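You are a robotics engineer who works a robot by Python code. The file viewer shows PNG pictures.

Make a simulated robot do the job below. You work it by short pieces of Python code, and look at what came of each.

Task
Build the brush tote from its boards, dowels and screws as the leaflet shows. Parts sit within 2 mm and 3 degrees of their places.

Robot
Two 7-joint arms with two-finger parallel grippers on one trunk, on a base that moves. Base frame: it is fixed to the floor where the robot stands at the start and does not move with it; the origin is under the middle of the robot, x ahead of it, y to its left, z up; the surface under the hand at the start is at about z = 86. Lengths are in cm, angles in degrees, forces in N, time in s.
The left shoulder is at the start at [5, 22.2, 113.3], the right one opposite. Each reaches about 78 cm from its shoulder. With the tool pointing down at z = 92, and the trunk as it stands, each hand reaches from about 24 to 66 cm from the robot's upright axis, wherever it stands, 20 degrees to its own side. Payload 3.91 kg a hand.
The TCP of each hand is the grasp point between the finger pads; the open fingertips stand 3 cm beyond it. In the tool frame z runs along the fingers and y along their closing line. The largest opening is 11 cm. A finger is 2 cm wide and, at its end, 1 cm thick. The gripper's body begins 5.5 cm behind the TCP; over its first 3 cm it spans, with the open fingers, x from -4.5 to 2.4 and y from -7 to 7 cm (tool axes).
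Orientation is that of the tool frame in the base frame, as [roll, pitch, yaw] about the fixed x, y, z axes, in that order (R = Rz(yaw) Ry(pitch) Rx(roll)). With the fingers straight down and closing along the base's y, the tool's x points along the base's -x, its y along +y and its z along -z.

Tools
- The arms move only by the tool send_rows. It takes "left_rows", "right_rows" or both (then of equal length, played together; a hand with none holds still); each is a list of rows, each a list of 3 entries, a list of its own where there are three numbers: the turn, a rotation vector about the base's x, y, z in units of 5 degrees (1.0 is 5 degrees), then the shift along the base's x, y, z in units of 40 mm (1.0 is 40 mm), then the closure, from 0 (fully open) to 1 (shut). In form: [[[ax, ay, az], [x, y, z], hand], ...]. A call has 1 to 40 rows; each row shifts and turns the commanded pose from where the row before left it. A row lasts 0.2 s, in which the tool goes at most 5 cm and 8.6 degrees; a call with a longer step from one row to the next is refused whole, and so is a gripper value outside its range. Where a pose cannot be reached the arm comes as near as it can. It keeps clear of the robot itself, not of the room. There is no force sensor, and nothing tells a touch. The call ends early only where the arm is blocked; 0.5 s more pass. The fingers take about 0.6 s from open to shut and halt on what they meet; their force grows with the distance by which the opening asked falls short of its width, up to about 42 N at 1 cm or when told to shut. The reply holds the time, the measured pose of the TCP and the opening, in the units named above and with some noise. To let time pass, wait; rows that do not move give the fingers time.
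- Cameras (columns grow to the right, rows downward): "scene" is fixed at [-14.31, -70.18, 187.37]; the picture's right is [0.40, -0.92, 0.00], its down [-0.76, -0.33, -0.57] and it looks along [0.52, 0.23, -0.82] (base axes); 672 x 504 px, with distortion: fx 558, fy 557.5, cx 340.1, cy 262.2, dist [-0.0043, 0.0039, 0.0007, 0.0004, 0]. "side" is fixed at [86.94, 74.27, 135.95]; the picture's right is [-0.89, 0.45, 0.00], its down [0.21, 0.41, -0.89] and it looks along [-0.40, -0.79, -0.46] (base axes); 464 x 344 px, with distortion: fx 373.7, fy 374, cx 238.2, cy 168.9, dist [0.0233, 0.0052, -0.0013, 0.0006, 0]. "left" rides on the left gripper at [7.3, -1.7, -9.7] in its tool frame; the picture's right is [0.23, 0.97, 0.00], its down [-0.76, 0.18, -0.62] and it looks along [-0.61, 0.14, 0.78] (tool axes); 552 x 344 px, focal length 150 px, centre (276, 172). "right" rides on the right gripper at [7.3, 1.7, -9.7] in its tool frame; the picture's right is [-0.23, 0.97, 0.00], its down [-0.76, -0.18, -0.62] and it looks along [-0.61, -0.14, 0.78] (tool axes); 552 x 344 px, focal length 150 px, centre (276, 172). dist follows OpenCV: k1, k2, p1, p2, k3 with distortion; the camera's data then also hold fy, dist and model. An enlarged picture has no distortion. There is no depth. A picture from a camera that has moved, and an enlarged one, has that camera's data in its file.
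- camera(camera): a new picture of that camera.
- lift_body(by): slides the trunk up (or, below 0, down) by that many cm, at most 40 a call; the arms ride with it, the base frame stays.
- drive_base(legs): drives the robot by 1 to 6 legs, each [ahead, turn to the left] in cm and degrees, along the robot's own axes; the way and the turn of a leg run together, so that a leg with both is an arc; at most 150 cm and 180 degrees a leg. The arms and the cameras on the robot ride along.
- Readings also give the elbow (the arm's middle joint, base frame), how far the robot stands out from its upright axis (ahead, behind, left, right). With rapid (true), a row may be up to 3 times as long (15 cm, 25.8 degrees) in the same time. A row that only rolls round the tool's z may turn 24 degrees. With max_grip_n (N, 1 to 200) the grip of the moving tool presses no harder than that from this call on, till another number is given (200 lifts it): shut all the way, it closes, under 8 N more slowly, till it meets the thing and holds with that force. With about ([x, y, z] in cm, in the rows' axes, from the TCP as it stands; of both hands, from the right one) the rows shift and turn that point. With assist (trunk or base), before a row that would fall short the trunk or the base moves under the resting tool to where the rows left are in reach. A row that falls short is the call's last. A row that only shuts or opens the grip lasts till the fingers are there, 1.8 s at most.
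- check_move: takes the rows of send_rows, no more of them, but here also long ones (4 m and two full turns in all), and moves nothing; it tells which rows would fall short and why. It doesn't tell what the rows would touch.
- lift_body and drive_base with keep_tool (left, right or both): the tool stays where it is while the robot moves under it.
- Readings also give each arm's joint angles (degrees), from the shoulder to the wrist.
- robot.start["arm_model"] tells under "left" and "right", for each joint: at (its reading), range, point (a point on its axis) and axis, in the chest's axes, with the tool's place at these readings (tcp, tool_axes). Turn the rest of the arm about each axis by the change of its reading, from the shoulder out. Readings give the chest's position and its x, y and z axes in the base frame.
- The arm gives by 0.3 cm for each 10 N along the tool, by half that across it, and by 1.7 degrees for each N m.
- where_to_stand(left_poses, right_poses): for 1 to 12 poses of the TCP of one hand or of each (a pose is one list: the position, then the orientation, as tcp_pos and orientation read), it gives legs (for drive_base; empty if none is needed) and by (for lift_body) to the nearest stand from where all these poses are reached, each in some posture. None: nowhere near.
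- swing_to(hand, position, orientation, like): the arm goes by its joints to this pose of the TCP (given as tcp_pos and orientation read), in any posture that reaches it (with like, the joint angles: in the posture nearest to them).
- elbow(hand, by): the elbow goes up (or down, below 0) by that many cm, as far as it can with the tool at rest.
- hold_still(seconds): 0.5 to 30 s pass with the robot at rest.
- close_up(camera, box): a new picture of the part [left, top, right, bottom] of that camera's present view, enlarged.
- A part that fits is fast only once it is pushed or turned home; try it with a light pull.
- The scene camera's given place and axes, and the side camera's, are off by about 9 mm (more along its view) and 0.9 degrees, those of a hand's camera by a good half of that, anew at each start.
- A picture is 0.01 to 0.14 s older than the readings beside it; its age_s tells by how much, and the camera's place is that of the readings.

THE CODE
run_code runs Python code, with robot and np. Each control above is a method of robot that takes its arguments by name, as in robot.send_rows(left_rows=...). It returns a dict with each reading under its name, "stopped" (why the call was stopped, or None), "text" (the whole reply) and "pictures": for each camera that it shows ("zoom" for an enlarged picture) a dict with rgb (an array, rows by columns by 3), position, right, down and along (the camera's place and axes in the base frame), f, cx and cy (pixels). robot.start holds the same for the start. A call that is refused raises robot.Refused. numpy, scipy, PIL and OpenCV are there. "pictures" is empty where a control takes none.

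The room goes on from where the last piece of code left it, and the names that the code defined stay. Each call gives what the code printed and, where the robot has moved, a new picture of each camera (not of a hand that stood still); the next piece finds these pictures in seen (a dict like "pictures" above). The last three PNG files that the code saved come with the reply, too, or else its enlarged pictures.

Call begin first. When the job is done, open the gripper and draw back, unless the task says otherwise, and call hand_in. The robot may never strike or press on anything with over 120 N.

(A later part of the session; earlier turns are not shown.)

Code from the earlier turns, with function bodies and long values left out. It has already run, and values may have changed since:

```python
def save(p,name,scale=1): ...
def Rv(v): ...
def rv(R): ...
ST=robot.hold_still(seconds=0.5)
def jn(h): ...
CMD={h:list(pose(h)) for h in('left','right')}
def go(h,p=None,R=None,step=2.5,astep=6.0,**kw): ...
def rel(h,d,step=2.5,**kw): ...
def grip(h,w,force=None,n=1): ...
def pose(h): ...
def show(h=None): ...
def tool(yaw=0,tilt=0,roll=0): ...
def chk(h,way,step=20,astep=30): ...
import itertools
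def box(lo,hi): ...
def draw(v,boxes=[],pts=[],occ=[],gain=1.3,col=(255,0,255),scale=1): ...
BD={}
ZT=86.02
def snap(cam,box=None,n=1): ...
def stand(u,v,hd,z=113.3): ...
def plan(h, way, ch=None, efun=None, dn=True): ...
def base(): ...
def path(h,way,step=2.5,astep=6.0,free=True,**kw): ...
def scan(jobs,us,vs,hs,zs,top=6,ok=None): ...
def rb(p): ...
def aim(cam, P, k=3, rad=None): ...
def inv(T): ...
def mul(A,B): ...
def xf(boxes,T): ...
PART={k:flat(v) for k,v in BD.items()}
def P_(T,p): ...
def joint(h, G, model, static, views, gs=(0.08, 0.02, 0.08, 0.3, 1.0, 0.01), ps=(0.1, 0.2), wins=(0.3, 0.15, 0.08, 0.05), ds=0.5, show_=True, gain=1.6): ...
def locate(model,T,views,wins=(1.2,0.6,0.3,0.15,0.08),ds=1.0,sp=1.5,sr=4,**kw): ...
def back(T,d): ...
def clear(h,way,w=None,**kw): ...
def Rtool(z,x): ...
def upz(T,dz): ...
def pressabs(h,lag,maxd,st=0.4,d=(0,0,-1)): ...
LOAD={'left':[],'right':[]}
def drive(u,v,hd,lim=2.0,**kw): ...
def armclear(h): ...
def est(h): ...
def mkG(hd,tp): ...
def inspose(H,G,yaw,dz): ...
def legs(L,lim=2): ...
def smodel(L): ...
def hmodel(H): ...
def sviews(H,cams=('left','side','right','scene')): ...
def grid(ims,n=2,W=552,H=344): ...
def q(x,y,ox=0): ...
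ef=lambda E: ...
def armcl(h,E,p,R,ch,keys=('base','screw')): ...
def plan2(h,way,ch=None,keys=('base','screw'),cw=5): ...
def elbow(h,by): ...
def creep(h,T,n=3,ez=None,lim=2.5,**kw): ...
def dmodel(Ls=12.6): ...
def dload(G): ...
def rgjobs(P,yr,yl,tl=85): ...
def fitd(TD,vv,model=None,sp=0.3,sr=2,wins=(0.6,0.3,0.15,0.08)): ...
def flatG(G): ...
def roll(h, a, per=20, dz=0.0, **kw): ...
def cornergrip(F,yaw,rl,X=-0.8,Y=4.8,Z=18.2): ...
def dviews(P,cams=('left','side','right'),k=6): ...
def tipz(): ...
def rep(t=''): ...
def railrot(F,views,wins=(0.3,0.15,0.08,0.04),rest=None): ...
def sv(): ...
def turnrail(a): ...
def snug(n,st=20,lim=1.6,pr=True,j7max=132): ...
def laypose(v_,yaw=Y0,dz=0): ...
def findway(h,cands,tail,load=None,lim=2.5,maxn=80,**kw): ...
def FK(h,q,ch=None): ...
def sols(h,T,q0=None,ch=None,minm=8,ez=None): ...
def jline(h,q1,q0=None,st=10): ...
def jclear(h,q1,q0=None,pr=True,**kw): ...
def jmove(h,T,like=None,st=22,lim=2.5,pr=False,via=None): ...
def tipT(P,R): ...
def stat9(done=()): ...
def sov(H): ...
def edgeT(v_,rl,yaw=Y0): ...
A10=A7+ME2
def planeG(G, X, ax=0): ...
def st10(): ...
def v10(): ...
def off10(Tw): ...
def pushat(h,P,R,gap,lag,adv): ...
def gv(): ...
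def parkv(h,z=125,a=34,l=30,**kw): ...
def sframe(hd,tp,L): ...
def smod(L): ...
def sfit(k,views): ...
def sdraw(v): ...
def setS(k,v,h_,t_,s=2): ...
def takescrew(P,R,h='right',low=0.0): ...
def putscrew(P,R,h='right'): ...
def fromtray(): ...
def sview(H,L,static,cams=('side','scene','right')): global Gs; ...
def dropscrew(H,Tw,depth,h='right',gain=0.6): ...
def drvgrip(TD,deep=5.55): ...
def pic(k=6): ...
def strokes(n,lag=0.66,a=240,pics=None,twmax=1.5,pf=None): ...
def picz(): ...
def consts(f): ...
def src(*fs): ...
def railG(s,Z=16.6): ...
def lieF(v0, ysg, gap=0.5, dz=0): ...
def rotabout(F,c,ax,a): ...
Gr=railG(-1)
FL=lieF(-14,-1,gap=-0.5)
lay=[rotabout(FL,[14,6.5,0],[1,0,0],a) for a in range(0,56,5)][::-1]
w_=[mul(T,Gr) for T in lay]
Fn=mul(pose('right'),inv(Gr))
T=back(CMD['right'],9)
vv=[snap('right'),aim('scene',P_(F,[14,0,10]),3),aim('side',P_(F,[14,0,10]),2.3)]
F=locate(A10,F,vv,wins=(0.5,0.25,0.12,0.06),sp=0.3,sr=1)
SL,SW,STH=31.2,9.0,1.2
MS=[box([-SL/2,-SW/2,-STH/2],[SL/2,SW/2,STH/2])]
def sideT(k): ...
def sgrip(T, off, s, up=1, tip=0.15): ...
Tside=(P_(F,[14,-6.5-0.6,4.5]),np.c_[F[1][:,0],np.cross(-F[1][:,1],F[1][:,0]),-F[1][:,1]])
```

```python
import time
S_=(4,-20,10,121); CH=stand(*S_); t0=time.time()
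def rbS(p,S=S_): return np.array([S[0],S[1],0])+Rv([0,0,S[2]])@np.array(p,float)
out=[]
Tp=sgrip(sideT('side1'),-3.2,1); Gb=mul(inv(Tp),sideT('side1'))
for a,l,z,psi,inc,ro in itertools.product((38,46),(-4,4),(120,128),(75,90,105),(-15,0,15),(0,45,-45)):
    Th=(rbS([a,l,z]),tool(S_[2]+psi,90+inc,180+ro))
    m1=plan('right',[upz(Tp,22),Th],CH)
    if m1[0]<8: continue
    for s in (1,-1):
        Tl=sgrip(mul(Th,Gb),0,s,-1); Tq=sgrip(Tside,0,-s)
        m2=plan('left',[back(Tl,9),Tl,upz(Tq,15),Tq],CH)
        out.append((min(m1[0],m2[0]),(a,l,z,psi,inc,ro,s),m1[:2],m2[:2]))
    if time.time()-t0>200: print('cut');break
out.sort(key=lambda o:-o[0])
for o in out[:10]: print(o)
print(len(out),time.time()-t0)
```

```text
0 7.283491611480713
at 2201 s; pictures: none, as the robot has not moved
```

```python
print([ (dz,plan('right',[upz(Tp,dz),Tp],CH)[0]) for dz in (10,15,18,22)])
out=[];t0=time.time()
for a,l,z,psi,inc,ro in itertools.product((38,46,52),(-4,4),(112,120,128),(75,90,105),(-20,0,20),(0,45,-45,90,-90,180)):
    Th=(rbS([a,l,z]),tool(S_[2]+psi,90+inc,180+ro))
    m1=plan('right',[Th],CH)
    if m1[0]<15: continue
    for s in (1,-1):
        Tl=sgrip(mul(Th,Gb),0,s,-1)
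        m2=plan('left',[back(Tl,9),Tl],CH)
        out.append((min(m1[0],m2[0]),(a,l,z,psi,inc,ro,s),m1[:2],m2[:2]))
out.sort(key=lambda o:-o[0])
for o in out[:25]: print(o)
print(len(out),time.time()-t0)
```

```text
[(10, -99), (15, -99), (18, -99), (22, -99)]
(55.3, (52, -4, 128, 90, 0, -45, -1), (55.3, array([  89.,   39.,  -75.,   80.,  -15.,   51., -117.])), (55.5, array([ 97.,  50., -83.,  84.,  -5.,  56.,  60.])))
(55.1, (52, -4, 128, 90, 0, -45, 1), (55.3, array([  89.,   39.,  -75.,   80.,  -15.,   51., -117.])), (55.1, array([  86.,   47.,  -66.,   84.,  -19.,   58., -110.])))
(55.0, (52, -4, 120, 90, -20, -45, -1), (55.2, array([  97.,   39.,  -90.,   80.,  -25.,   54., -112.])), (55.0, array([ 59.,  45., -62.,  84.,   0.,  58.,  35.])))
(53.0, (52, -4, 120, 90, 0, -45, 1), (53.0, array([  70.,   37.,  -59.,   81.,  -30.,   54., -117.])), (54.4, array([  68.,   46.,  -55.,   87.,  -28.,   59., -114.])))
(53.0, (52, -4, 120, 90, 0, -45, -1), (53.0, array([  70.,   37.,  -59.,   81.,  -30.,   54., -117.])), (55.7, array([ 73.,  48., -63.,  87., -21.,  57.,  61.])))
(52.9, (52, -4, 120, 90, 0, 0, 1), (57.2, array([ 84.,  41., -82.,  81.,  -8.,  50., -86.])), (52.9, array([ 87.,  47., -82.,  80.,  -7.,  58., -83.])))
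(52.9, (52, -4, 120, 90, 0, 0, -1), (57.2, array([ 84.,  41., -82.,  81.,  -8.,  50., -86.])), (52.9, array([ 87.,  47., -82.,  80.,  -7.,  58.,  97.])))
(52.8, (46, -4, 112, 90, 20, 90, 1), (52.8, array([ 69.,  44., -90.,  91.,  24.,  53., -37.])), (53.9, array([ 81.,  49., -72.,  89., -38.,  59.,  27.])))
(52.6, (52, -4, 120, 90, 0, 180, 1), (57.3, array([ 84.,  41., -82.,  81.,  -8.,  50.,  94.])), (52.6, array([ 84.,  47., -89.,  79.,  -1.,  58.,  85.])))
(52.6, (52, -4, 120, 90, 0, 180, -1), (57.3, array([ 84.,  41., -82.,  81.,  -8.,  50.,  94.])), (52.6, array([ 84.,  47., -89.,  79.,  -1.,  58., -94.])))
(52.6, (52, -4, 128, 90, 0, 180, 1), (56.5, array([ 99.,  40., -90.,  80.,   0.,  50.,  98.])), (52.6, array([ 90.,  47., -82.,  79.,  -6.,  58.,  99.])))
(52.6, (52, -4, 128, 90, 0, 180, -1), (56.5, array([ 99.,  40., -90.,  80.,   0.,  50.,  98.])), (52.6, array([ 90.,  47., -82.,  79.,  -6.,  58., -81.])))
(52.2, (52, -4, 112, 90, 0, 0, 1), (55.8, array([  79.,   39.,  -90.,   79.,   -0.,   51., -101.])), (52.2, array([ 82.,  47., -88.,  79.,  -1.,  58., -96.])))
(52.2, (52, -4, 112, 90, 0, 0, -1), (55.8, array([  79.,   39.,  -90.,   79.,   -0.,   51., -101.])), (52.2, array([ 82.,  47., -88.,  79.,  -1.,  58.,  84.])))
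(52.0, (52, -4, 120, 90, 20, 180, 1), (54.6, array([ 81.,  39., -90.,  79.,  24.,  55.,  66.])), (52.0, array([100.,  46., -91.,  78., -21.,  62., 110.])))
(52.0, (52, -4, 120, 90, 20, 180, -1), (54.6, array([ 81.,  39., -90.,  79.,  24.,  55.,  66.])), (52.0, array([100.,  46., -91.,  78., -21.,  62., -70.])))
(51.8, (52, -4, 128, 90, -20, 0, 1), (51.8, array([106.,  36., -90.,  75., -23.,  59., -61.])), (52.3, array([ 72.,  44., -64.,  80.,   2.,  57., -91.])))
(51.8, (52, -4, 128, 90, -20, 0, -1), (51.8, array([106.,  36., -90.,  75., -23.,  59., -61.])), (52.3, array([ 72.,  44., -64.,  80.,   2.,  57.,  89.])))
(51.8, (52, -4, 128, 90, -20, -45, -1), (51.8, array([ 106.,   36.,  -90.,   75.,  -23.,   59., -106.])), (55.6, array([ 59.,  42., -47.,  87., -13.,  54.,  54.])))
(51.5, (52, -4, 120, 90, -20, 0, 1), (55.2, array([ 97.,  39., -90.,  80., -25.,  54., -68.])), (51.5, array([ 63.,  42., -63.,  77.,   1.,  61., -98.])))
(51.5, (52, -4, 120, 90, -20, 0, -1), (55.2, array([ 97.,  39., -90.,  80., -25.,  54., -68.])), (51.5, array([ 63.,  42., -63.,  77.,   1.,  61.,  82.])))
(51.4, (46, -4, 112, 90, 20, 45, 1), (52.8, array([ 69.,  44., -90.,  91.,  24.,  53., -82.])), (51.4, array([ 78.,  47., -64.,  92., -44.,  61., -11.])))
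(50.9, (46, -4, 128, 90, -20, 45, 1), (50.9, array([ 86.,  40., -58.,  93., -50.,  62.,   7.])), (51.2, array([ 50.,  37., -33.,  92., -27.,  55., -26.])))
(50.9, (46, -4, 128, 90, -20, 45, -1), (50.9, array([ 86.,  40., -58.,  93., -50.,  62.,   7.])), (51.2, array([ 87.,  52., -89.,  92.,  24.,  54., 117.])))
(50.9, (46, -4, 128, 90, -20, 90, 1), (50.9, array([ 86.,  40., -58.,  93., -50.,  62.,  52.])), (54.2, array([ 53.,  39., -40.,  89., -20.,  55.,  11.])))
1908 28.390867471694946
at 2201 s; pictures: none, as the robot has not moved
```

```python
T=upz(back(CMD['right'],2),20); print(clear('right',[CMD['right'],T]),chk('right',[T],10,20)[:80])
go('right',*T); show('right')
for a,l,z in ((42,-14,125),(42,-25,125),(36,-30,125)):
    T=(rb([a,l,z]),tool(base()[2]+20,6,180)); q1,m=sols('right',T,[140,40,-115,90,-60,100,20]); print((a,l,z),q1.round(),m,jclear('right',q1))
```

```text
near right {'body': 1.2}
1.1707193038396309 right hand would fall short: row 3 (row 3: joint 4 at its end (1 is at the shoul
Traceback (most recent call last):
  File "code277", line 3, in <module>
    go('right',*T); show('right')
    ~~^^^^^^^^^^^^
  File "code8", line 68, in go
    def go(h,p=None,R=None,step=2.5,astep=6.0,**kw): return path(h,[(p,R)],step,astep,**kw)
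                                                            ~~~~^^^^^^^^^^^^^^^^^^^^^^^^^^^
  File "code26", line 81, in path
    r=_path(h,way,step,astep,**kw)
  File "code22", line 6, in path
    if 'every row' not in t: raise RuntimeError(t)
                             ^^^^^^^^^^^^^^^^^^^^^
RuntimeError: right hand would fall short: row 3 (row 3: joint 4 at its end (1 is at the shoulder); short by 4.4 cm and 0.0 degrees; the last pose is in reach with the trunk moved by -25.0 cm; with assist the robot looks for a place from which the rows are in reach)
at 2201 s; pictures: scene, side
```

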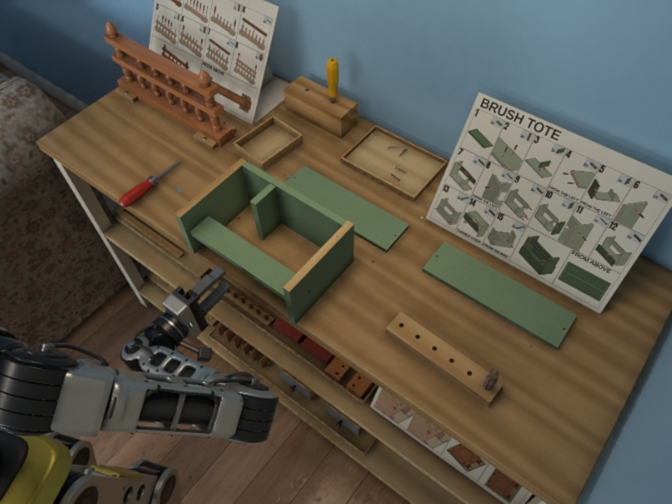

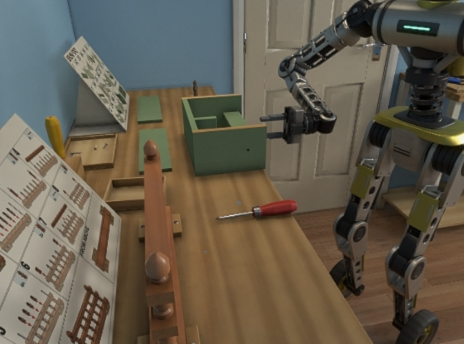

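```python
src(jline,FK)
JR=np.array(robot.start['arm_model']['right']['range'])
def sgo(h,way,lim=1.5,skip=(),**kw):
    if isinstance(way,tuple): way=[way]
    c=clear(h,[CMD[h]]+way,load=LOAD[h],skip=skip); assert c>lim,c
    path(h,way,**kw); show(h)
def jplan(h,q1,q0=None,n=150,want=5,seed=0):
    q0=jn(h) if q0 is None else np.array(q0,float); c0=jclear(h,q1,q0,pr=False)
    if c0>=want: return [q1],c0
    rg=np.random.default_rng(seed); best=([q1],c0,0)
    for k in range(n):
        t=rg.uniform(0.25,0.75); d=rg.normal(size=7)*[20,15,20,15,15,15,0]; qm=np.clip(q0+(q1-q0)*t+d,JR[:,0]+20,JR[:,1]-15)
        a=jclear(h,qm,q0,pr=False)
        if a<=best[1] and best[1]<want or a<min(want,best[1]): continue
        c=min(a,jclear(h,q1,qm,pr=False))
        if min(c,want)-np.linalg.norm(d)/200>min(best[1],want)-best[2]/200: best=([qm,q1],c,np.linalg.norm(d))
    return best[:2]
def auto(h,T,like,want=5,lim=2.5,**kw):
    q1,m=sols(h,T,like); Q,c=jplan(h,q1,want=want,**kw); print('plan',[q.round().tolist() for q in Q],'clear',c,'margin',round(m)); assert c>lim
    for q in Q[:-1]: jmove(h,FK(h,q)[:2],like=q,lim=lim-0.5)
    jmove(h,T,like=q1,lim=lim-0.5)
t0=time.time()
T=(rb([42,-20,122]),tool(base()[2]+40,6,180)); q1,m=sols('right',T,[130,40,-115,90,-60,100,0]); print(q1.round(),m,jplan('right',q1,want=4),time.time()-t0)
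```

```text
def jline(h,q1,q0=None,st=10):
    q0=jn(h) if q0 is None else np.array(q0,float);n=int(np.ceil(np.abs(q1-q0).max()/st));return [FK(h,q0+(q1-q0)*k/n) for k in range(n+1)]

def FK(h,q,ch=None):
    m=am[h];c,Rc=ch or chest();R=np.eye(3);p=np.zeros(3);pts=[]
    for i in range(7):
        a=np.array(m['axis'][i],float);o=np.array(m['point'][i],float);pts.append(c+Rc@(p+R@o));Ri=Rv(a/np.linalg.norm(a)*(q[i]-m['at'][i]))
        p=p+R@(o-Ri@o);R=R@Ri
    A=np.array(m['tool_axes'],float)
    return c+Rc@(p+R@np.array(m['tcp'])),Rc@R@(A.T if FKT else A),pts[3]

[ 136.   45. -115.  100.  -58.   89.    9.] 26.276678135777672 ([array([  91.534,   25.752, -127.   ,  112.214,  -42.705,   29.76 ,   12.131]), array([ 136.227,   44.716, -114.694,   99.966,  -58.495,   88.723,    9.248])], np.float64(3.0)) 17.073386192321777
at 2201 s; pictures: none, as the robot has not moved
```

```python
T0=CMD['right']; sgo('right',[(T0[0]+[0,-2,8],Rv([0,8,0])@T0[1]),(T0[0]+[7,-6,20],Rv([0,15,0])@T0[1])],lim=1.4)
auto('right',T,[130,40,-115,90,-60,100,0],want=6)
Tp=sgrip(sideT('side1'),3.2,1); Gb=mul(inv(Tp),sideT('side1'))
r=scan([('right',[upz(Tp,20),Tp]),('left',[upz(sgrip(Tside,0,-1),10),sgrip(Tside,0,-1)])],(3,6),(-30,-25,-20,-15),(10,15,20,25,30),(121,),top=6)
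```

```text
right [ 39.41 -19.44 112.36] err [-0.06  0.11 -0.13] [0.  0.1 0.1] w 4.45 q [ 51  75 -60 141   4 -85  -4]
plan [[136.0, 45.0, -115.0, 100.0, -58.0, 89.0, 9.0]] clear 9.6 margin 26
to [ 136.   45. -115.  100.  -58.   89.    9.] margin 26 clear 9.6
right [ 32.85  -8.77 121.99] err [ 0.03 -0.08 -0.01] [-0.1  0.2  0.4] w 4.45 q [ 139   44 -119  100  -56   87    8]
11.6 (6, -20, 20, 121) [(26.9, [106, 15, -114, 44, -65, 88, -44]), (11.6, [103, -11, -88, 53, -79, 97, -45])]
11.5 (6, -25, 25, 121) [(26.7, [108, 14, -120, 42, -59, 87, -42]), (11.5, [103, -12, -89, 51, -80, 97, -53])]
10.5 (6, -15, 15, 121) [(26.9, [108, 13, -120, 43, -59, 86, -50]), (10.5, [103, -12, -88, 53, -79, 97, -40])]
9.8 (6, -30, 30, 121) [(26.1, [106, 12, -120, 37, -59, 88, -40]), (9.8, [103, -13, -89, 46, -80, 97, -62])]
2.9 (6, -20, 25, 121) [(29.0, [109, 25, -117, 54, -65, 86, -39]), (2.9, [105, -20, -92, 44, -75, 95, -52])]
2.3 (6, -25, 30, 121) [(28.7, [109, 25, -117, 53, -65, 86, -36]), (2.3, [103, -21, -88, 41, -80, 97, -59])]
at 2217 s; pictures: scene, right, side
```

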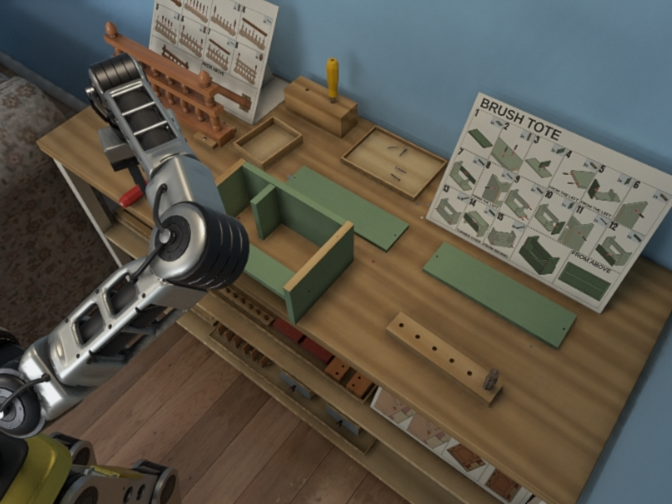

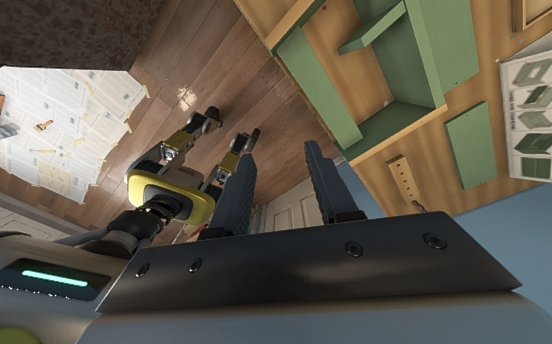

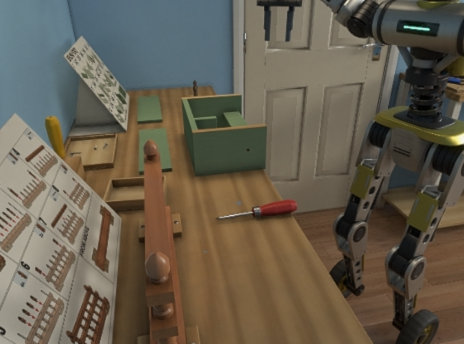

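```python
drive(5.5,-20,25); show()
grip('right',11)
sgo('right',[upz(Tp,22),upz(Tp,9)]); print(armclear('right'))
TS=sideT('side1')
vv=[snap('right'),aim('right',P_(TS,[14.8,0,0.6]),6),aim('right',P_(TS,[-14.8,0,0.6]),6),aim('scene',P_(TS,[-14.8,0,0.6]),6)]
save(grid([draw(v,xf(MS,TS)+PART['base'],pts=[]) for v in vv]),'a.png')
```

```text
base [  5.1 -19.5  25.6] ([[0.0, -59.0], [24.0, 0.0], [0.0, 64.0]], np.float64(18.9), 'rwall')
left [ 22.8   21.79 125.03] err [0. 0. 0.] [0. 0. 0.] w 3.98 q [ 152   65 -117  113  -60  104   46]
right [ 51.69 -19.35 121.99] err [0. 0. 0.] [0. 0. 0.] w 4.45 q [ 139   44 -118  100  -56   87    8]
right [ 68.48 -15.95  98.19] err [-0.01 -0.1   0.01] [-0.1  0.   0.1] w 10.97 q [  98   24 -121   52  -67   73  -42]
(np.float64(15.2), 'base')
at 2229 s; pictures: scene, right, left, side, t.png, a.png
```

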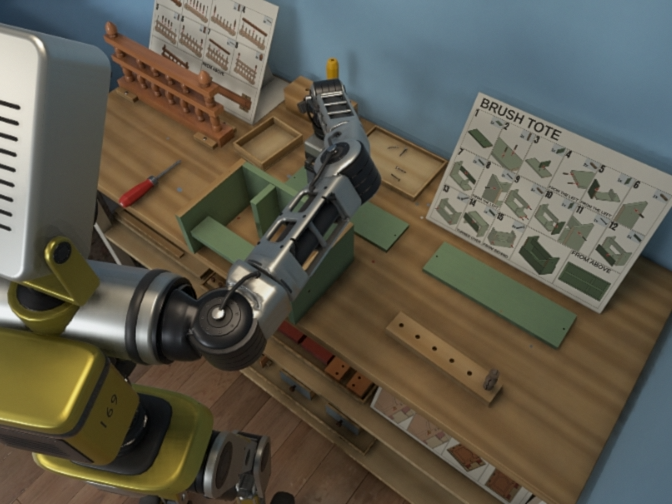

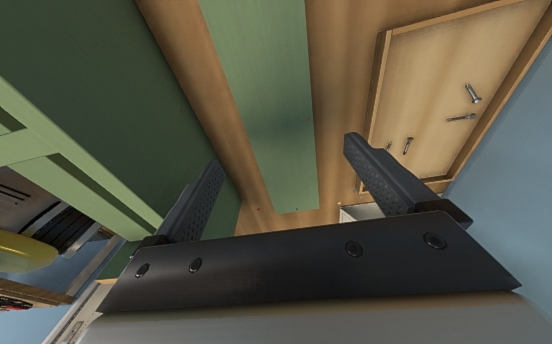

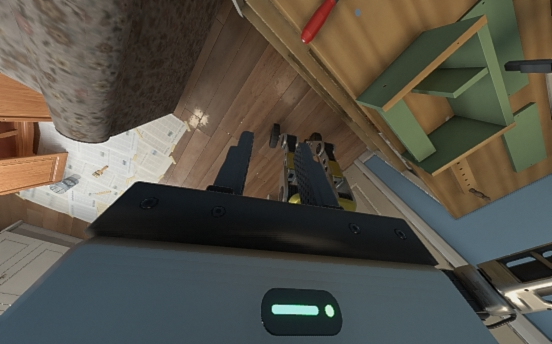

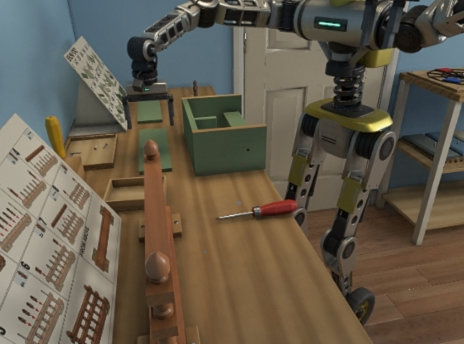

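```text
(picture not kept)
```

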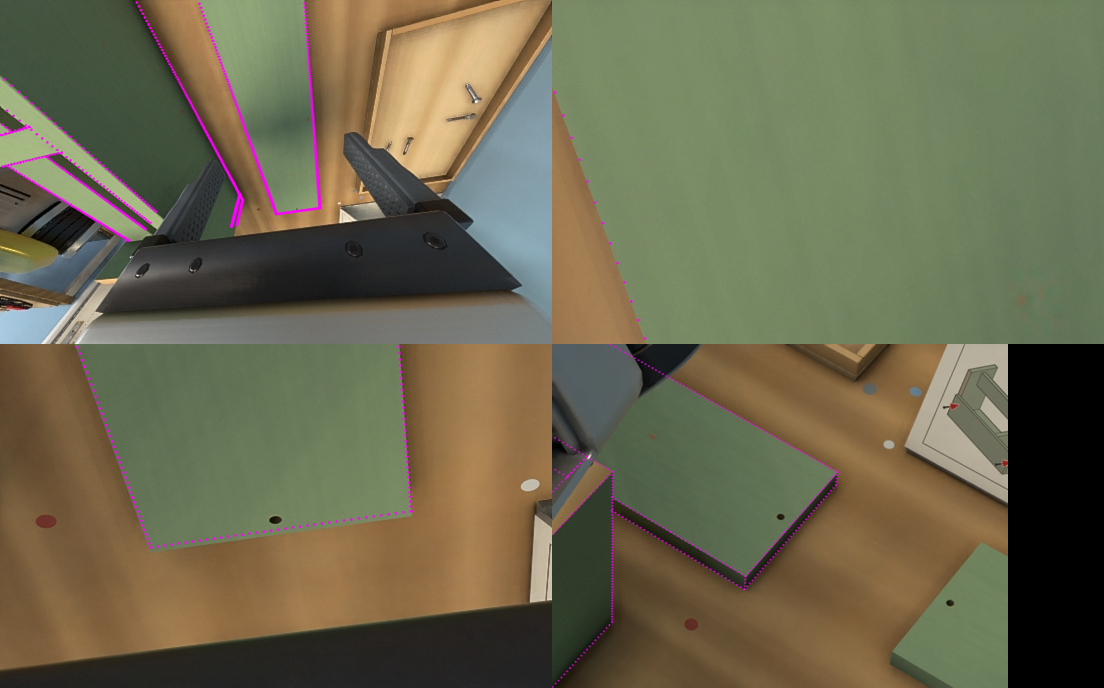

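```python
TS=locate(MS,TS,[vv[0],vv[3]],wins=(0.3,0.15,0.08),sp=0.2,sr=0.5)
Tp=sgrip(TS,3.2,1,tip=0.12); Gb=mul(inv(Tp),TS); del PART['side1']
print(clear('right',[CMD['right'],upz(Tp,2)]))
go('right',*upz(Tp,2),step=1.5); go('right',*upz(Tp,0.45),step=0.6); show('right')
log=pressabs('right',0.22,1.0,st=0.2); zt=P_(pose('right'),[0,0,3])[2]-ZT; print('tips above bench',zt)
rel('right',[0,0,log[-1][1]+0.1],step=0.3,free=False); show('right')
print(grip('right',0,force=200,n=3)); show('right')
Gb=mul(inv(est('right')),(TS[0],TS[1])); LOAD['right']=xf(MS,Gb)
rel('right',[0,0,3],step=0.8,free=False); show('right')
Tw=mul(est('right'),Gb)
vv=[snap('right'),aim('side',Tw[0],3),aim('left',Tw[0],3),aim('scene',Tw[0],3)]
save(grid([draw(v,xf(MS,Tw)) for v in vv]),'a.png')
```

```text
fit [-0.033 -0.049  0.046] n 86 med 0.02 sd [0.01 0.02 0.08]
2.1199999999999974
right [ 68.44 -15.83  89.62] err [-0.02 -0.    0.02] [ 0.1 -0.  -0.2] w 10.97 q [  87   21 -120   44  -68   66  -44]
 (adv,lag) 0.38,-0.16 0.35,0.07 0.52,0.10 0.52,0.30
tips above bench 0.0799999999999983
right [ 68.45 -15.71  89.12] err [-0.01  0.12 -0.08] [-0.   0.  -0.2] w 10.95 q [  86   20 -120   43  -68   66  -44]
8.95
right [ 68.46 -15.9   89.11] err [ 0.01 -0.07 -0.09] [-0.  -0.1 -0.2] w 8.95 q [  86   20 -120   44  -68   66  -44]
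right [ 68.51 -15.85  92.2 ] err [ 0.06 -0.02  0.  ] [ 0.1 -0.1 -0.2] w 8.95 q [  90   22 -120   47  -68   68  -43]
at 2236 s; pictures: scene, right, side, t.png, a.png
```

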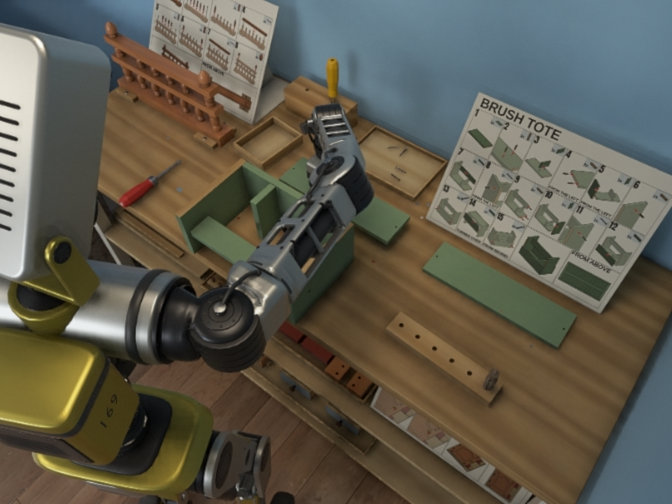

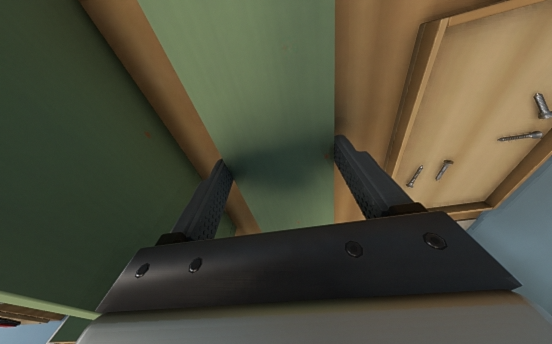

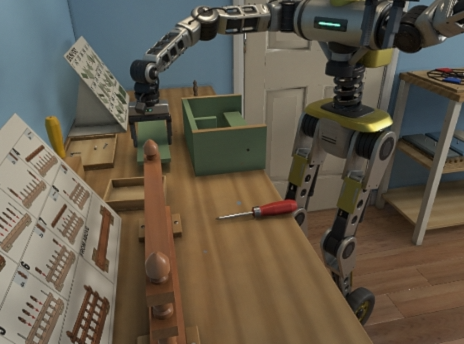

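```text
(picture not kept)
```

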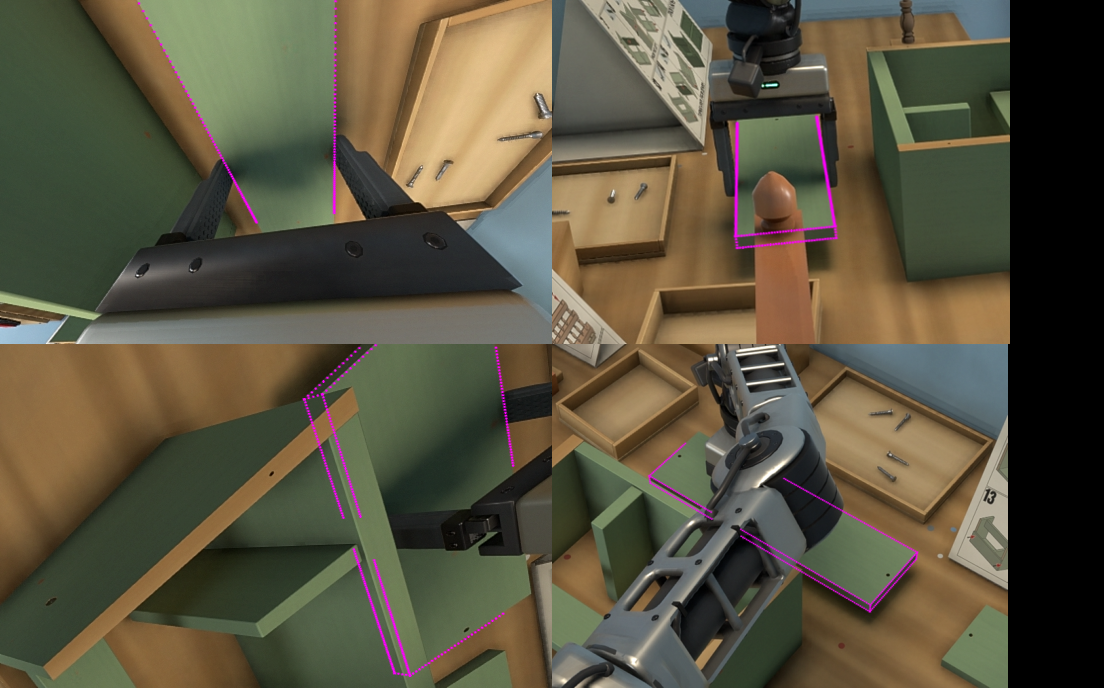

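```python
T0=CMD['right']
sgo('right',[upz(T0,18),(np.array([58,-16,118.]),T0[1])],step=2)
legs([[0,-base()[2]+0]]); show()
hd=base()[2]
Th=(rb([48,-3,128]),tool(hd+90,90,180))
w_=[(rb([50,-10,124]),tool(hd+90,30,180)),Th]
print(chk('right',w_,10,20)[:100])
sgo('right',w_,step=2,astep=5)
Tw=mul(est('right'),Gb)
vv=[aim('side',P_(Tw,[14.8,0,-0.6]),6),aim('side',P_(Tw,[-14.8,0,-0.6]),6),aim('left',P_(Tw,[-14.8,0,-0.6]),6),snap('right')]
save(grid([draw(v,xf(MS,Tw)) for v in vv]),'a.png')
```

```text
right [ 58.16 -15.96 118.  ] err [0.13 0.03 0.  ] [ 0.1 -0.1 -0.2] w 8.95 q [ 126   33 -117   81  -60   90  -23]
(np.float64(15.827424792313533), 'base')
base [  4.8 -19.4   0.1]
left [ 38.87   9.98 125.05] err [0. 0. 0.] [0. 0. 0.] w 3.98 q [ 152   65 -117  113  -60  104   46]
right [ 54.46 -39.27 117.95] err [0. 0. 0.] [0. 0. 0.] w 8.95 q [ 126   33 -117   81  -60   90  -23]
every row is in reach
right [ 52.75 -22.27 127.84] err [-0.03  0.01 -0.1 ] [-0.   0.2 -0.3] w 8.95 q [ 86  43 -73  93 -18  43 -68]
at 2246 s; pictures: scene, right, left, side, t.png, a.png
```

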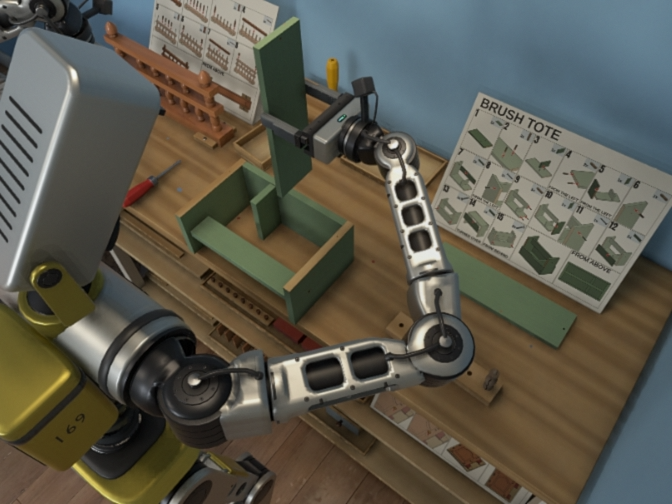

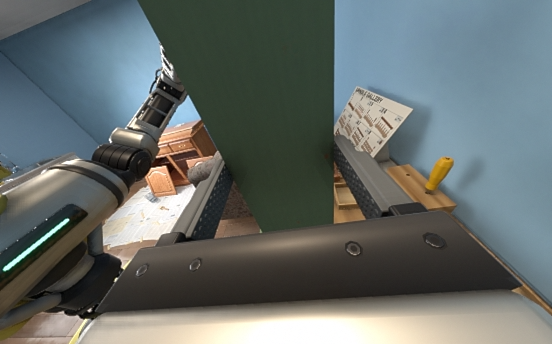

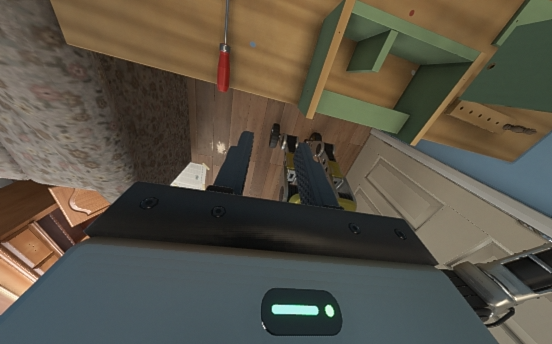

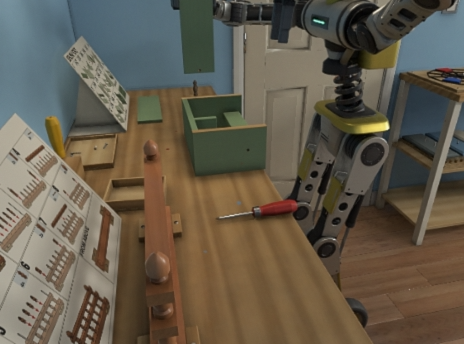

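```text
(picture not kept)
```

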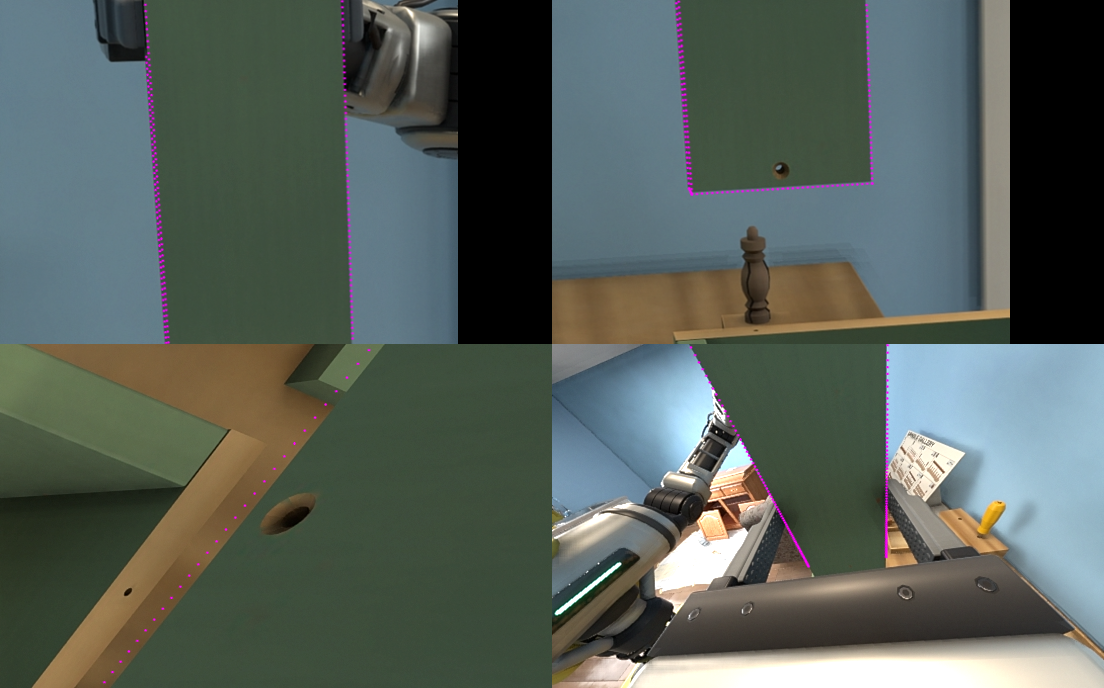

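```python
Tw=mul(est('right'),Gb)
Tl=sgrip(Tw,0,1,-1,tip=0.2); print(Tl[0],Tl[1].round(2))
grip('left',11)
PART['held']=xf(MS,Tw)
auto('left',back(Tl,11),[87,47,-82,80,-7,58,-83],want=4)
vv=[snap('left'),aim('left',P_(Tw,[-14.8,0,-0.6]),3),aim('left',P_(Tw,[14,0,-0.6]),3),aim('scene',Tw[0],2.5)]
save(grid([draw(v,xf(MS,Tw)) for v in vv]),'a.png')
```

```text
[ 52.78  -17.159 124.713] [[ 0. -1. -0.]
 [ 0.  0. -1.]
 [ 1.  0.  0.]]
plan [[87.0, 57.0, -80.0, 90.0, -6.0, 58.0, -82.0]] clear 9.1 margin 54
to [ 87.  57. -80.  90.  -6.  58. -82.] margin 54 clear 9.1
left [ 52.85  -6.14 124.73] err [0.01 0.01 0.02] [ 0.1  0.2 -0.2] w 10.98 q [ 91  57 -86  89  -3  59 -84]
at 2257 s; pictures: scene, right, left, side, t.png, a.png
```

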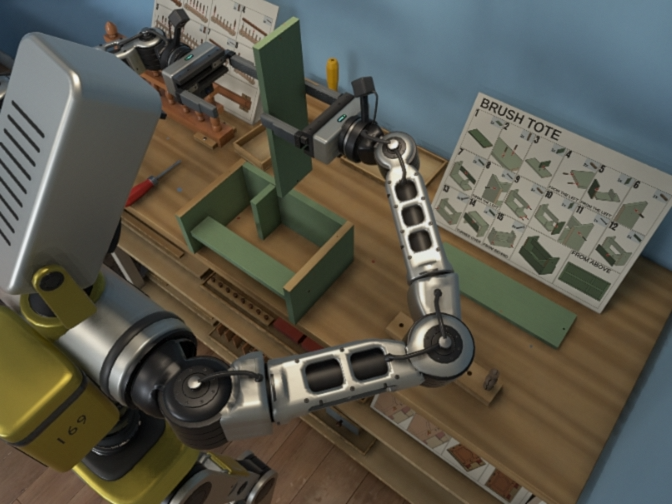

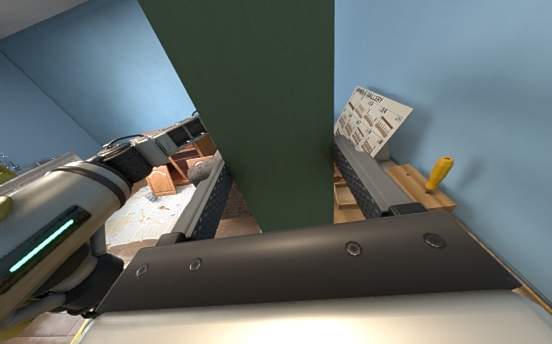

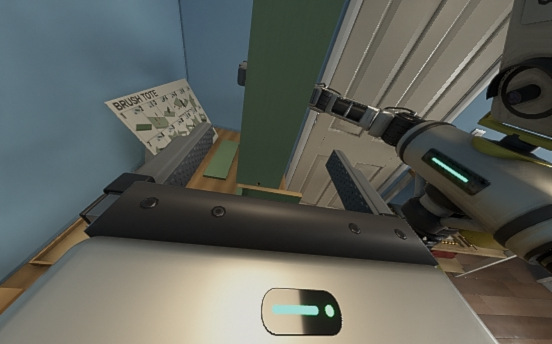

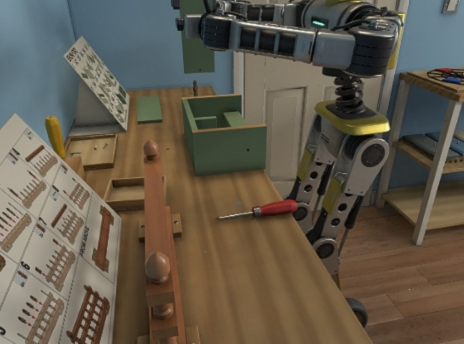

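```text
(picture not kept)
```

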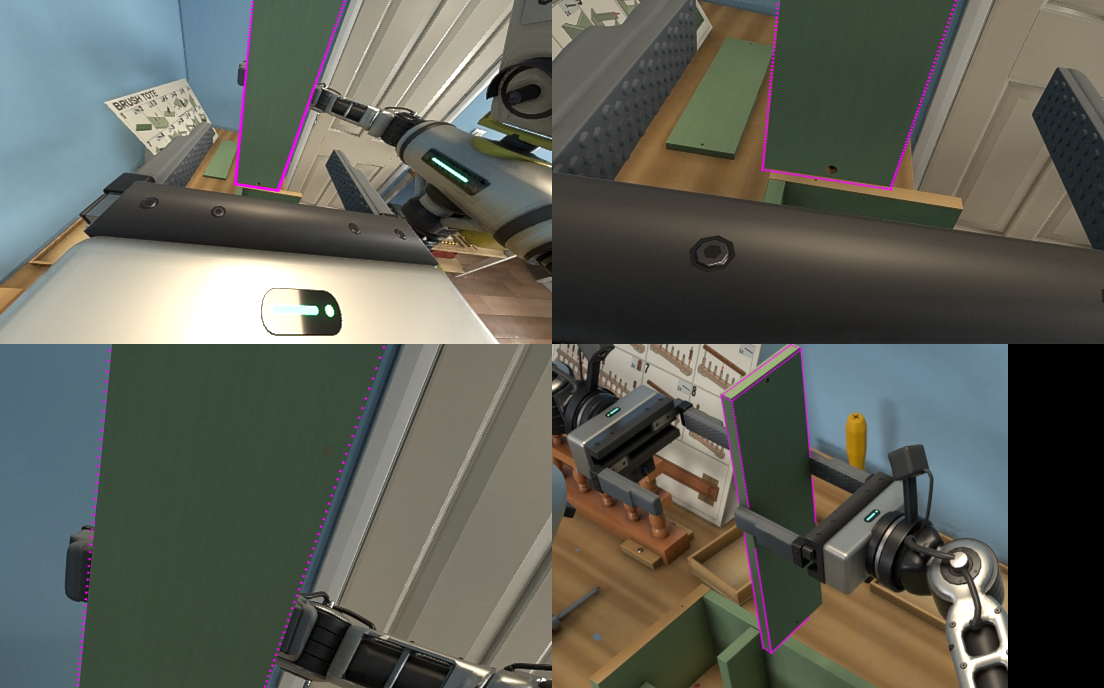

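```python
def handover(Gb,tip=0.2):
    Tw=mul(est('right'),Gb); Tl=sgrip(Tw,0,1,-1,tip=tip)
    go('left',*back(Tl,3),step=2); go('left',*Tl,step=0.8); show('left')
    ims=[draw(aim('scene',Tl[0],5),xf(MS,Tw)),draw(snap('left'),xf(MS,Tw))]
    print(grip('left',9.6,n=2),grip('left',0,force=200,n=3)); show()
    assert 8.7<ST['left_grip_width']<9.2
    return Tw,ims
Tw,ims=handover(Gb)
ims+=[draw(aim('scene',Tw[0],6)),draw(aim('side',Tw[0],6))]
save(grid(ims),'a.png')
```

```text
left [ 52.58 -17.32 124.83] err [-0.1  -0.08 -0.06] [-0.1 -0.1 -0.1] w 10.98 q [ 90  45 -85  94  -5  41 -83]
9.58 8.98
left [ 52.61 -17.33 124.84] err [-0.06 -0.09 -0.05] [-0.1 -0.1  0. ] w 8.98 q [ 90  45 -85  94  -5  41 -83]
right [ 52.68 -22.36 128.12] err [-0.1  -0.08  0.18] [-0.2  0.1 -0.1] w 8.95 q [ 86  43 -73  93 -18  43 -69]
at 2261 s; pictures: scene, left, side, t.png, a.png
```

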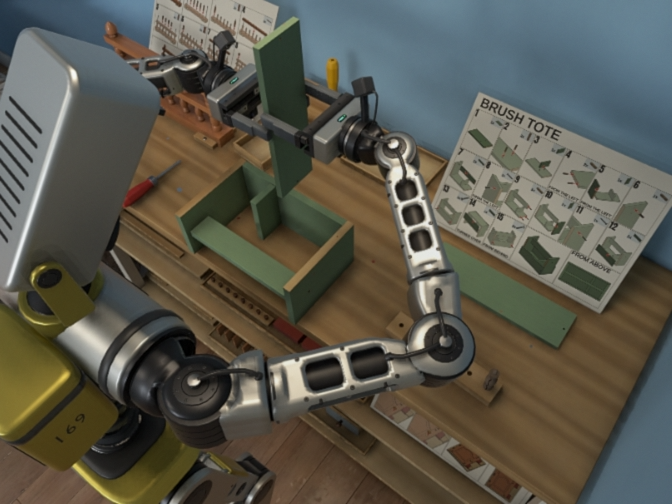

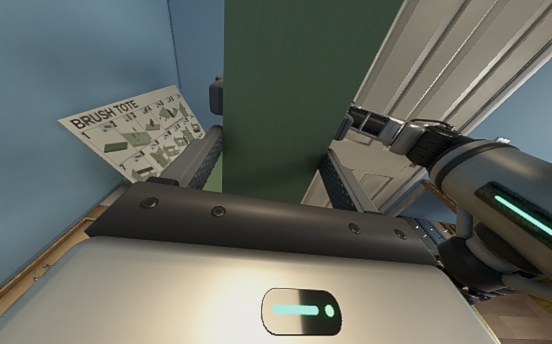

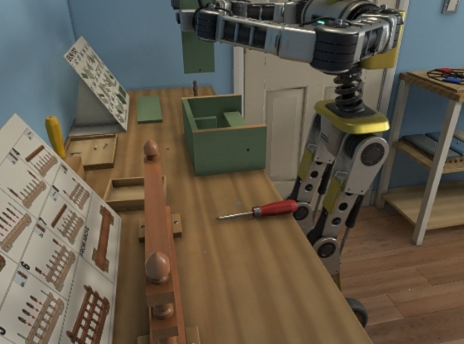

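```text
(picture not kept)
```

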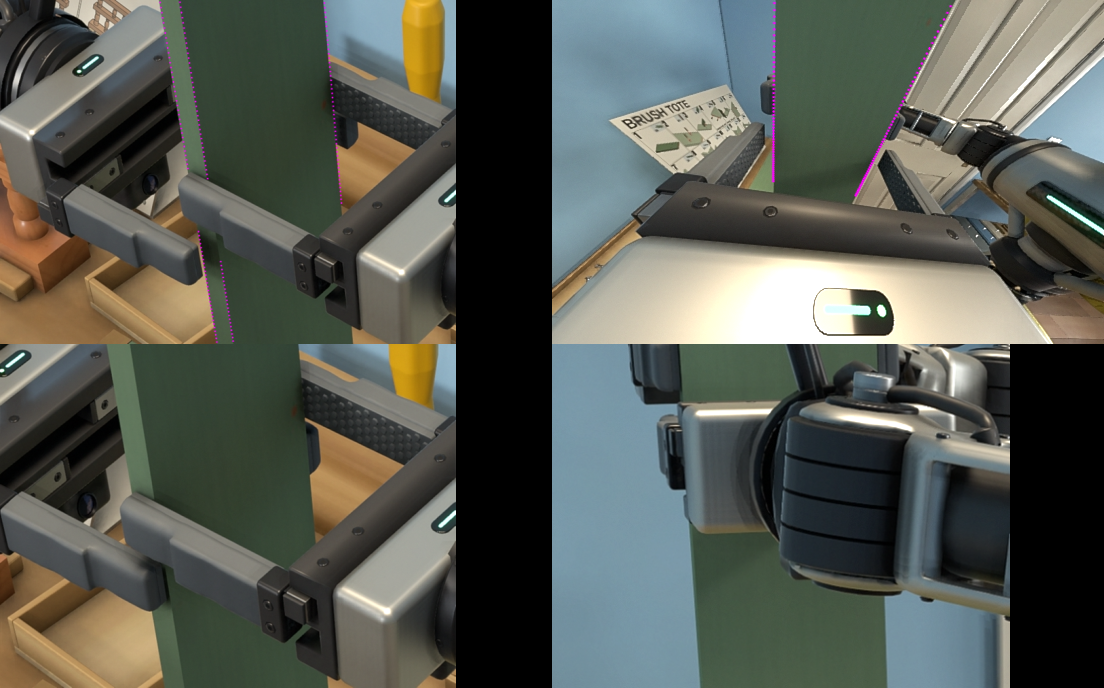

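```python
Gl=mul(inv(est('left')),Tw)
grip('right',9.8,n=2); grip('right',11); LOAD['right']=[]; del PART['held']; LOAD['left']=xf(MS,Gl)
go('right',*back(CMD['right'],4),step=1); go('right',*back(CMD['right'],10),step=2.5); show()
vv=[snap('right'),snap('left'),aim('scene',Tw[0],2.5)]
Tw2,Gl2,ims=joint('left',Gl,MS,[],vv,gs=(0.15,0.03,0.15,0.3,1.5,0.05))
print(Gl[0],Gl2[0],rv(Gl2[1]@Gl[1].T))
save(grid(ims),'a.png')
```

```text
left [ 52.56 -17.33 124.86] err [-0.12 -0.08 -0.03] [-0.  -0.1  0. ] w 8.98 q [ 90  45 -85  94  -5  41 -83]
right [ 52.85 -36.4  127.95] err [ 0.07 -0.07 -0.03] [-0.2  0.2  0.3] w 11.02 q [ 83  58 -68  86 -13  64 -73]
 joint n 359 med 0.009 hand [ 0.07  0.2  -0.06  0.14  0.1   0.14] grasp [-0.13  0.06  0.04  0.24  0.21  0.02]
[ 0.046 -0.072  2.515] [-0.086 -0.009  2.558] [0.241 0.209 0.024]
at 2265 s; pictures: scene, right, left, side, t.png, a.png
```

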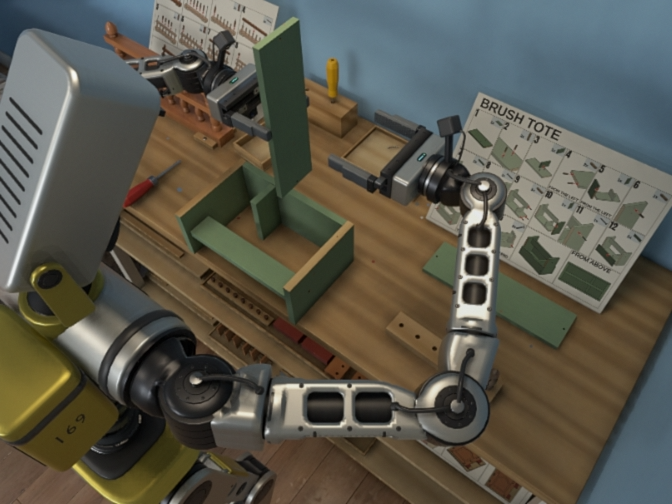

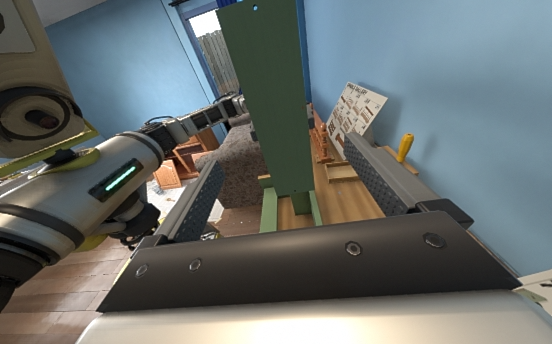

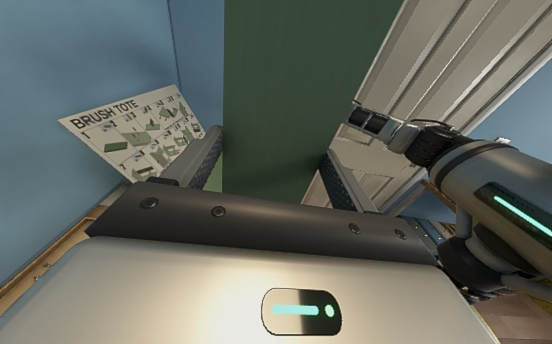

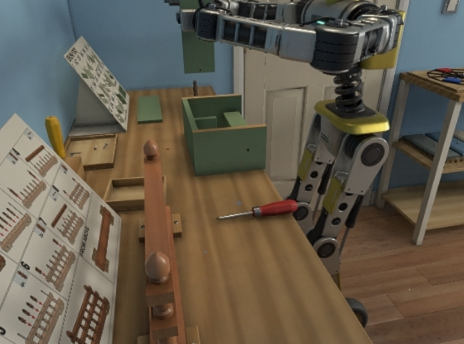

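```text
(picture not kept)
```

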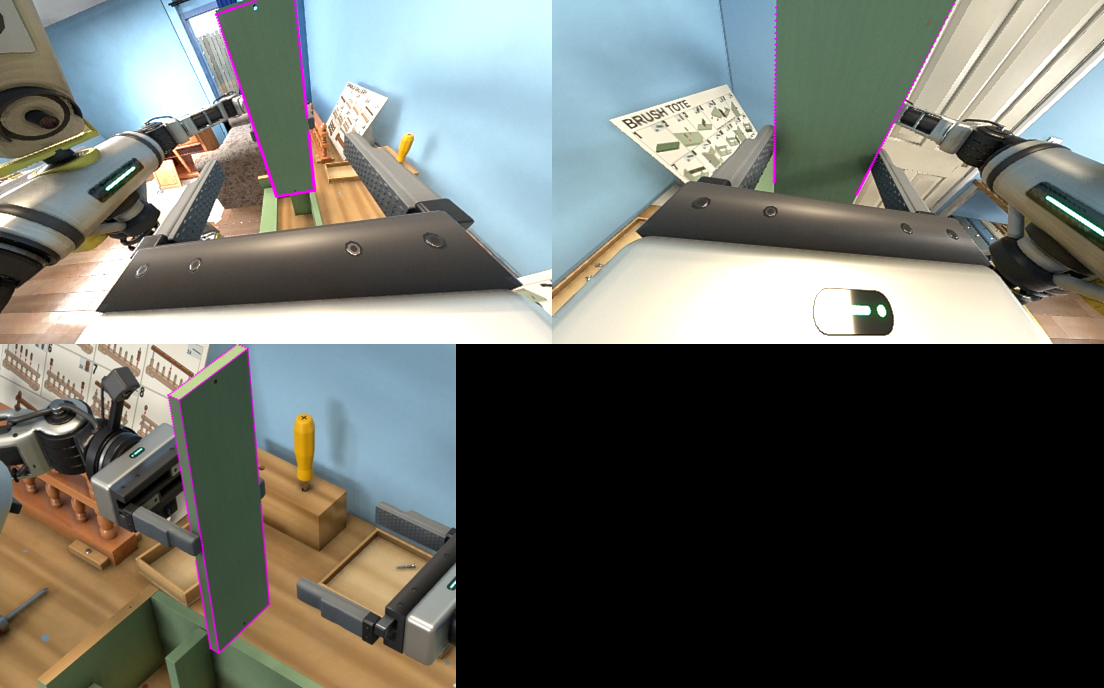

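```python
Gl=(Gl2[0]*[1,0,1],Gl2[1]@Rv([0,180,0])); LOAD['left']=xf(MS,Gl)
def sideon(F,ysg=-1):
    z=ysg*F[1][:,1]; x=F[1][:,0]*np.sign(F[1][1,0]); return P_(F,[14,ysg*7.1,4.5]),np.c_[x,np.cross(z,x),z]
Tside=sideon(F)
sgo('right',(np.array([54.5,-42,106.]),tool(90,85,180))); print(armclear('right'))
Tq=mul(Tside,inv(Gl)); print(Tq[0],Tq[1].round(2))
Tmid=(np.array([53,-14,120.]),Rv([-40,0,0])@Tq[1])
print(chk('left',[Tmid,upz(Tq,10),Tq],10,20)[:100])
sgo('left',[Tmid,upz(Tq,10),upz(Tq,3)],step=2,astep=5)
Tw=mul(est('left'),Gl)
def sviews_(Tw): return [aim('right',P_(Tw,[-15,0,-1]),3),snap('left'),aim('scene',P_(Tw,[-12,0,-1]),5),aim('side',P_(Tw,[13,0,-1]),6)]
vv=sviews_(Tw)
save(grid([draw(v,xf(MS,Tw)+PART['base']) for v in vv]),'a.png')
```

```text
right [ 54.38 -41.97 105.99] err [-0.09  0.02 -0.01] [ 0.1 -0.1  0.1] w 11.02 q [  62   54  -74   68  -15   77 -101]
(np.float64(7.8), 'spindle')
[ 53.504 -14.331 102.177] [[-0.02 -1.   -0.  ]
 [-1.    0.02  0.  ]
 [-0.    0.   -1.  ]]
every row is in reach
left [ 53.38 -14.33 105.2 ] err [-0.1   0.    0.02] [-0.1 -0.2  0. ] w 8.98 q [ 118   11 -127   82  -56   67  -36]
at 2273 s; pictures: scene, right, left, side, t.png, a.png
```

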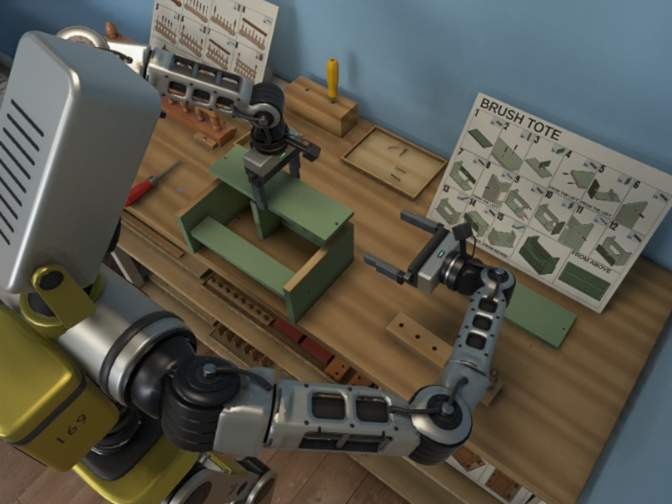

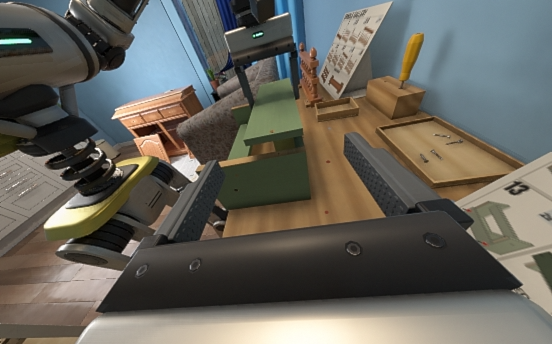

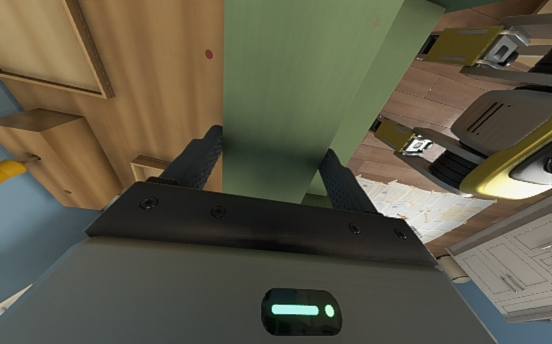

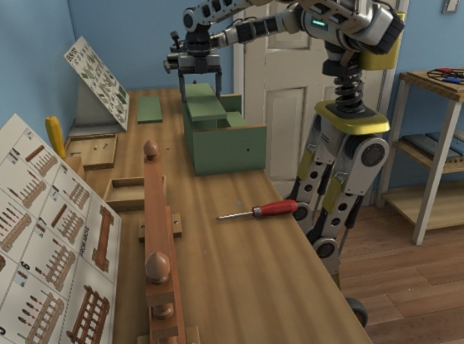

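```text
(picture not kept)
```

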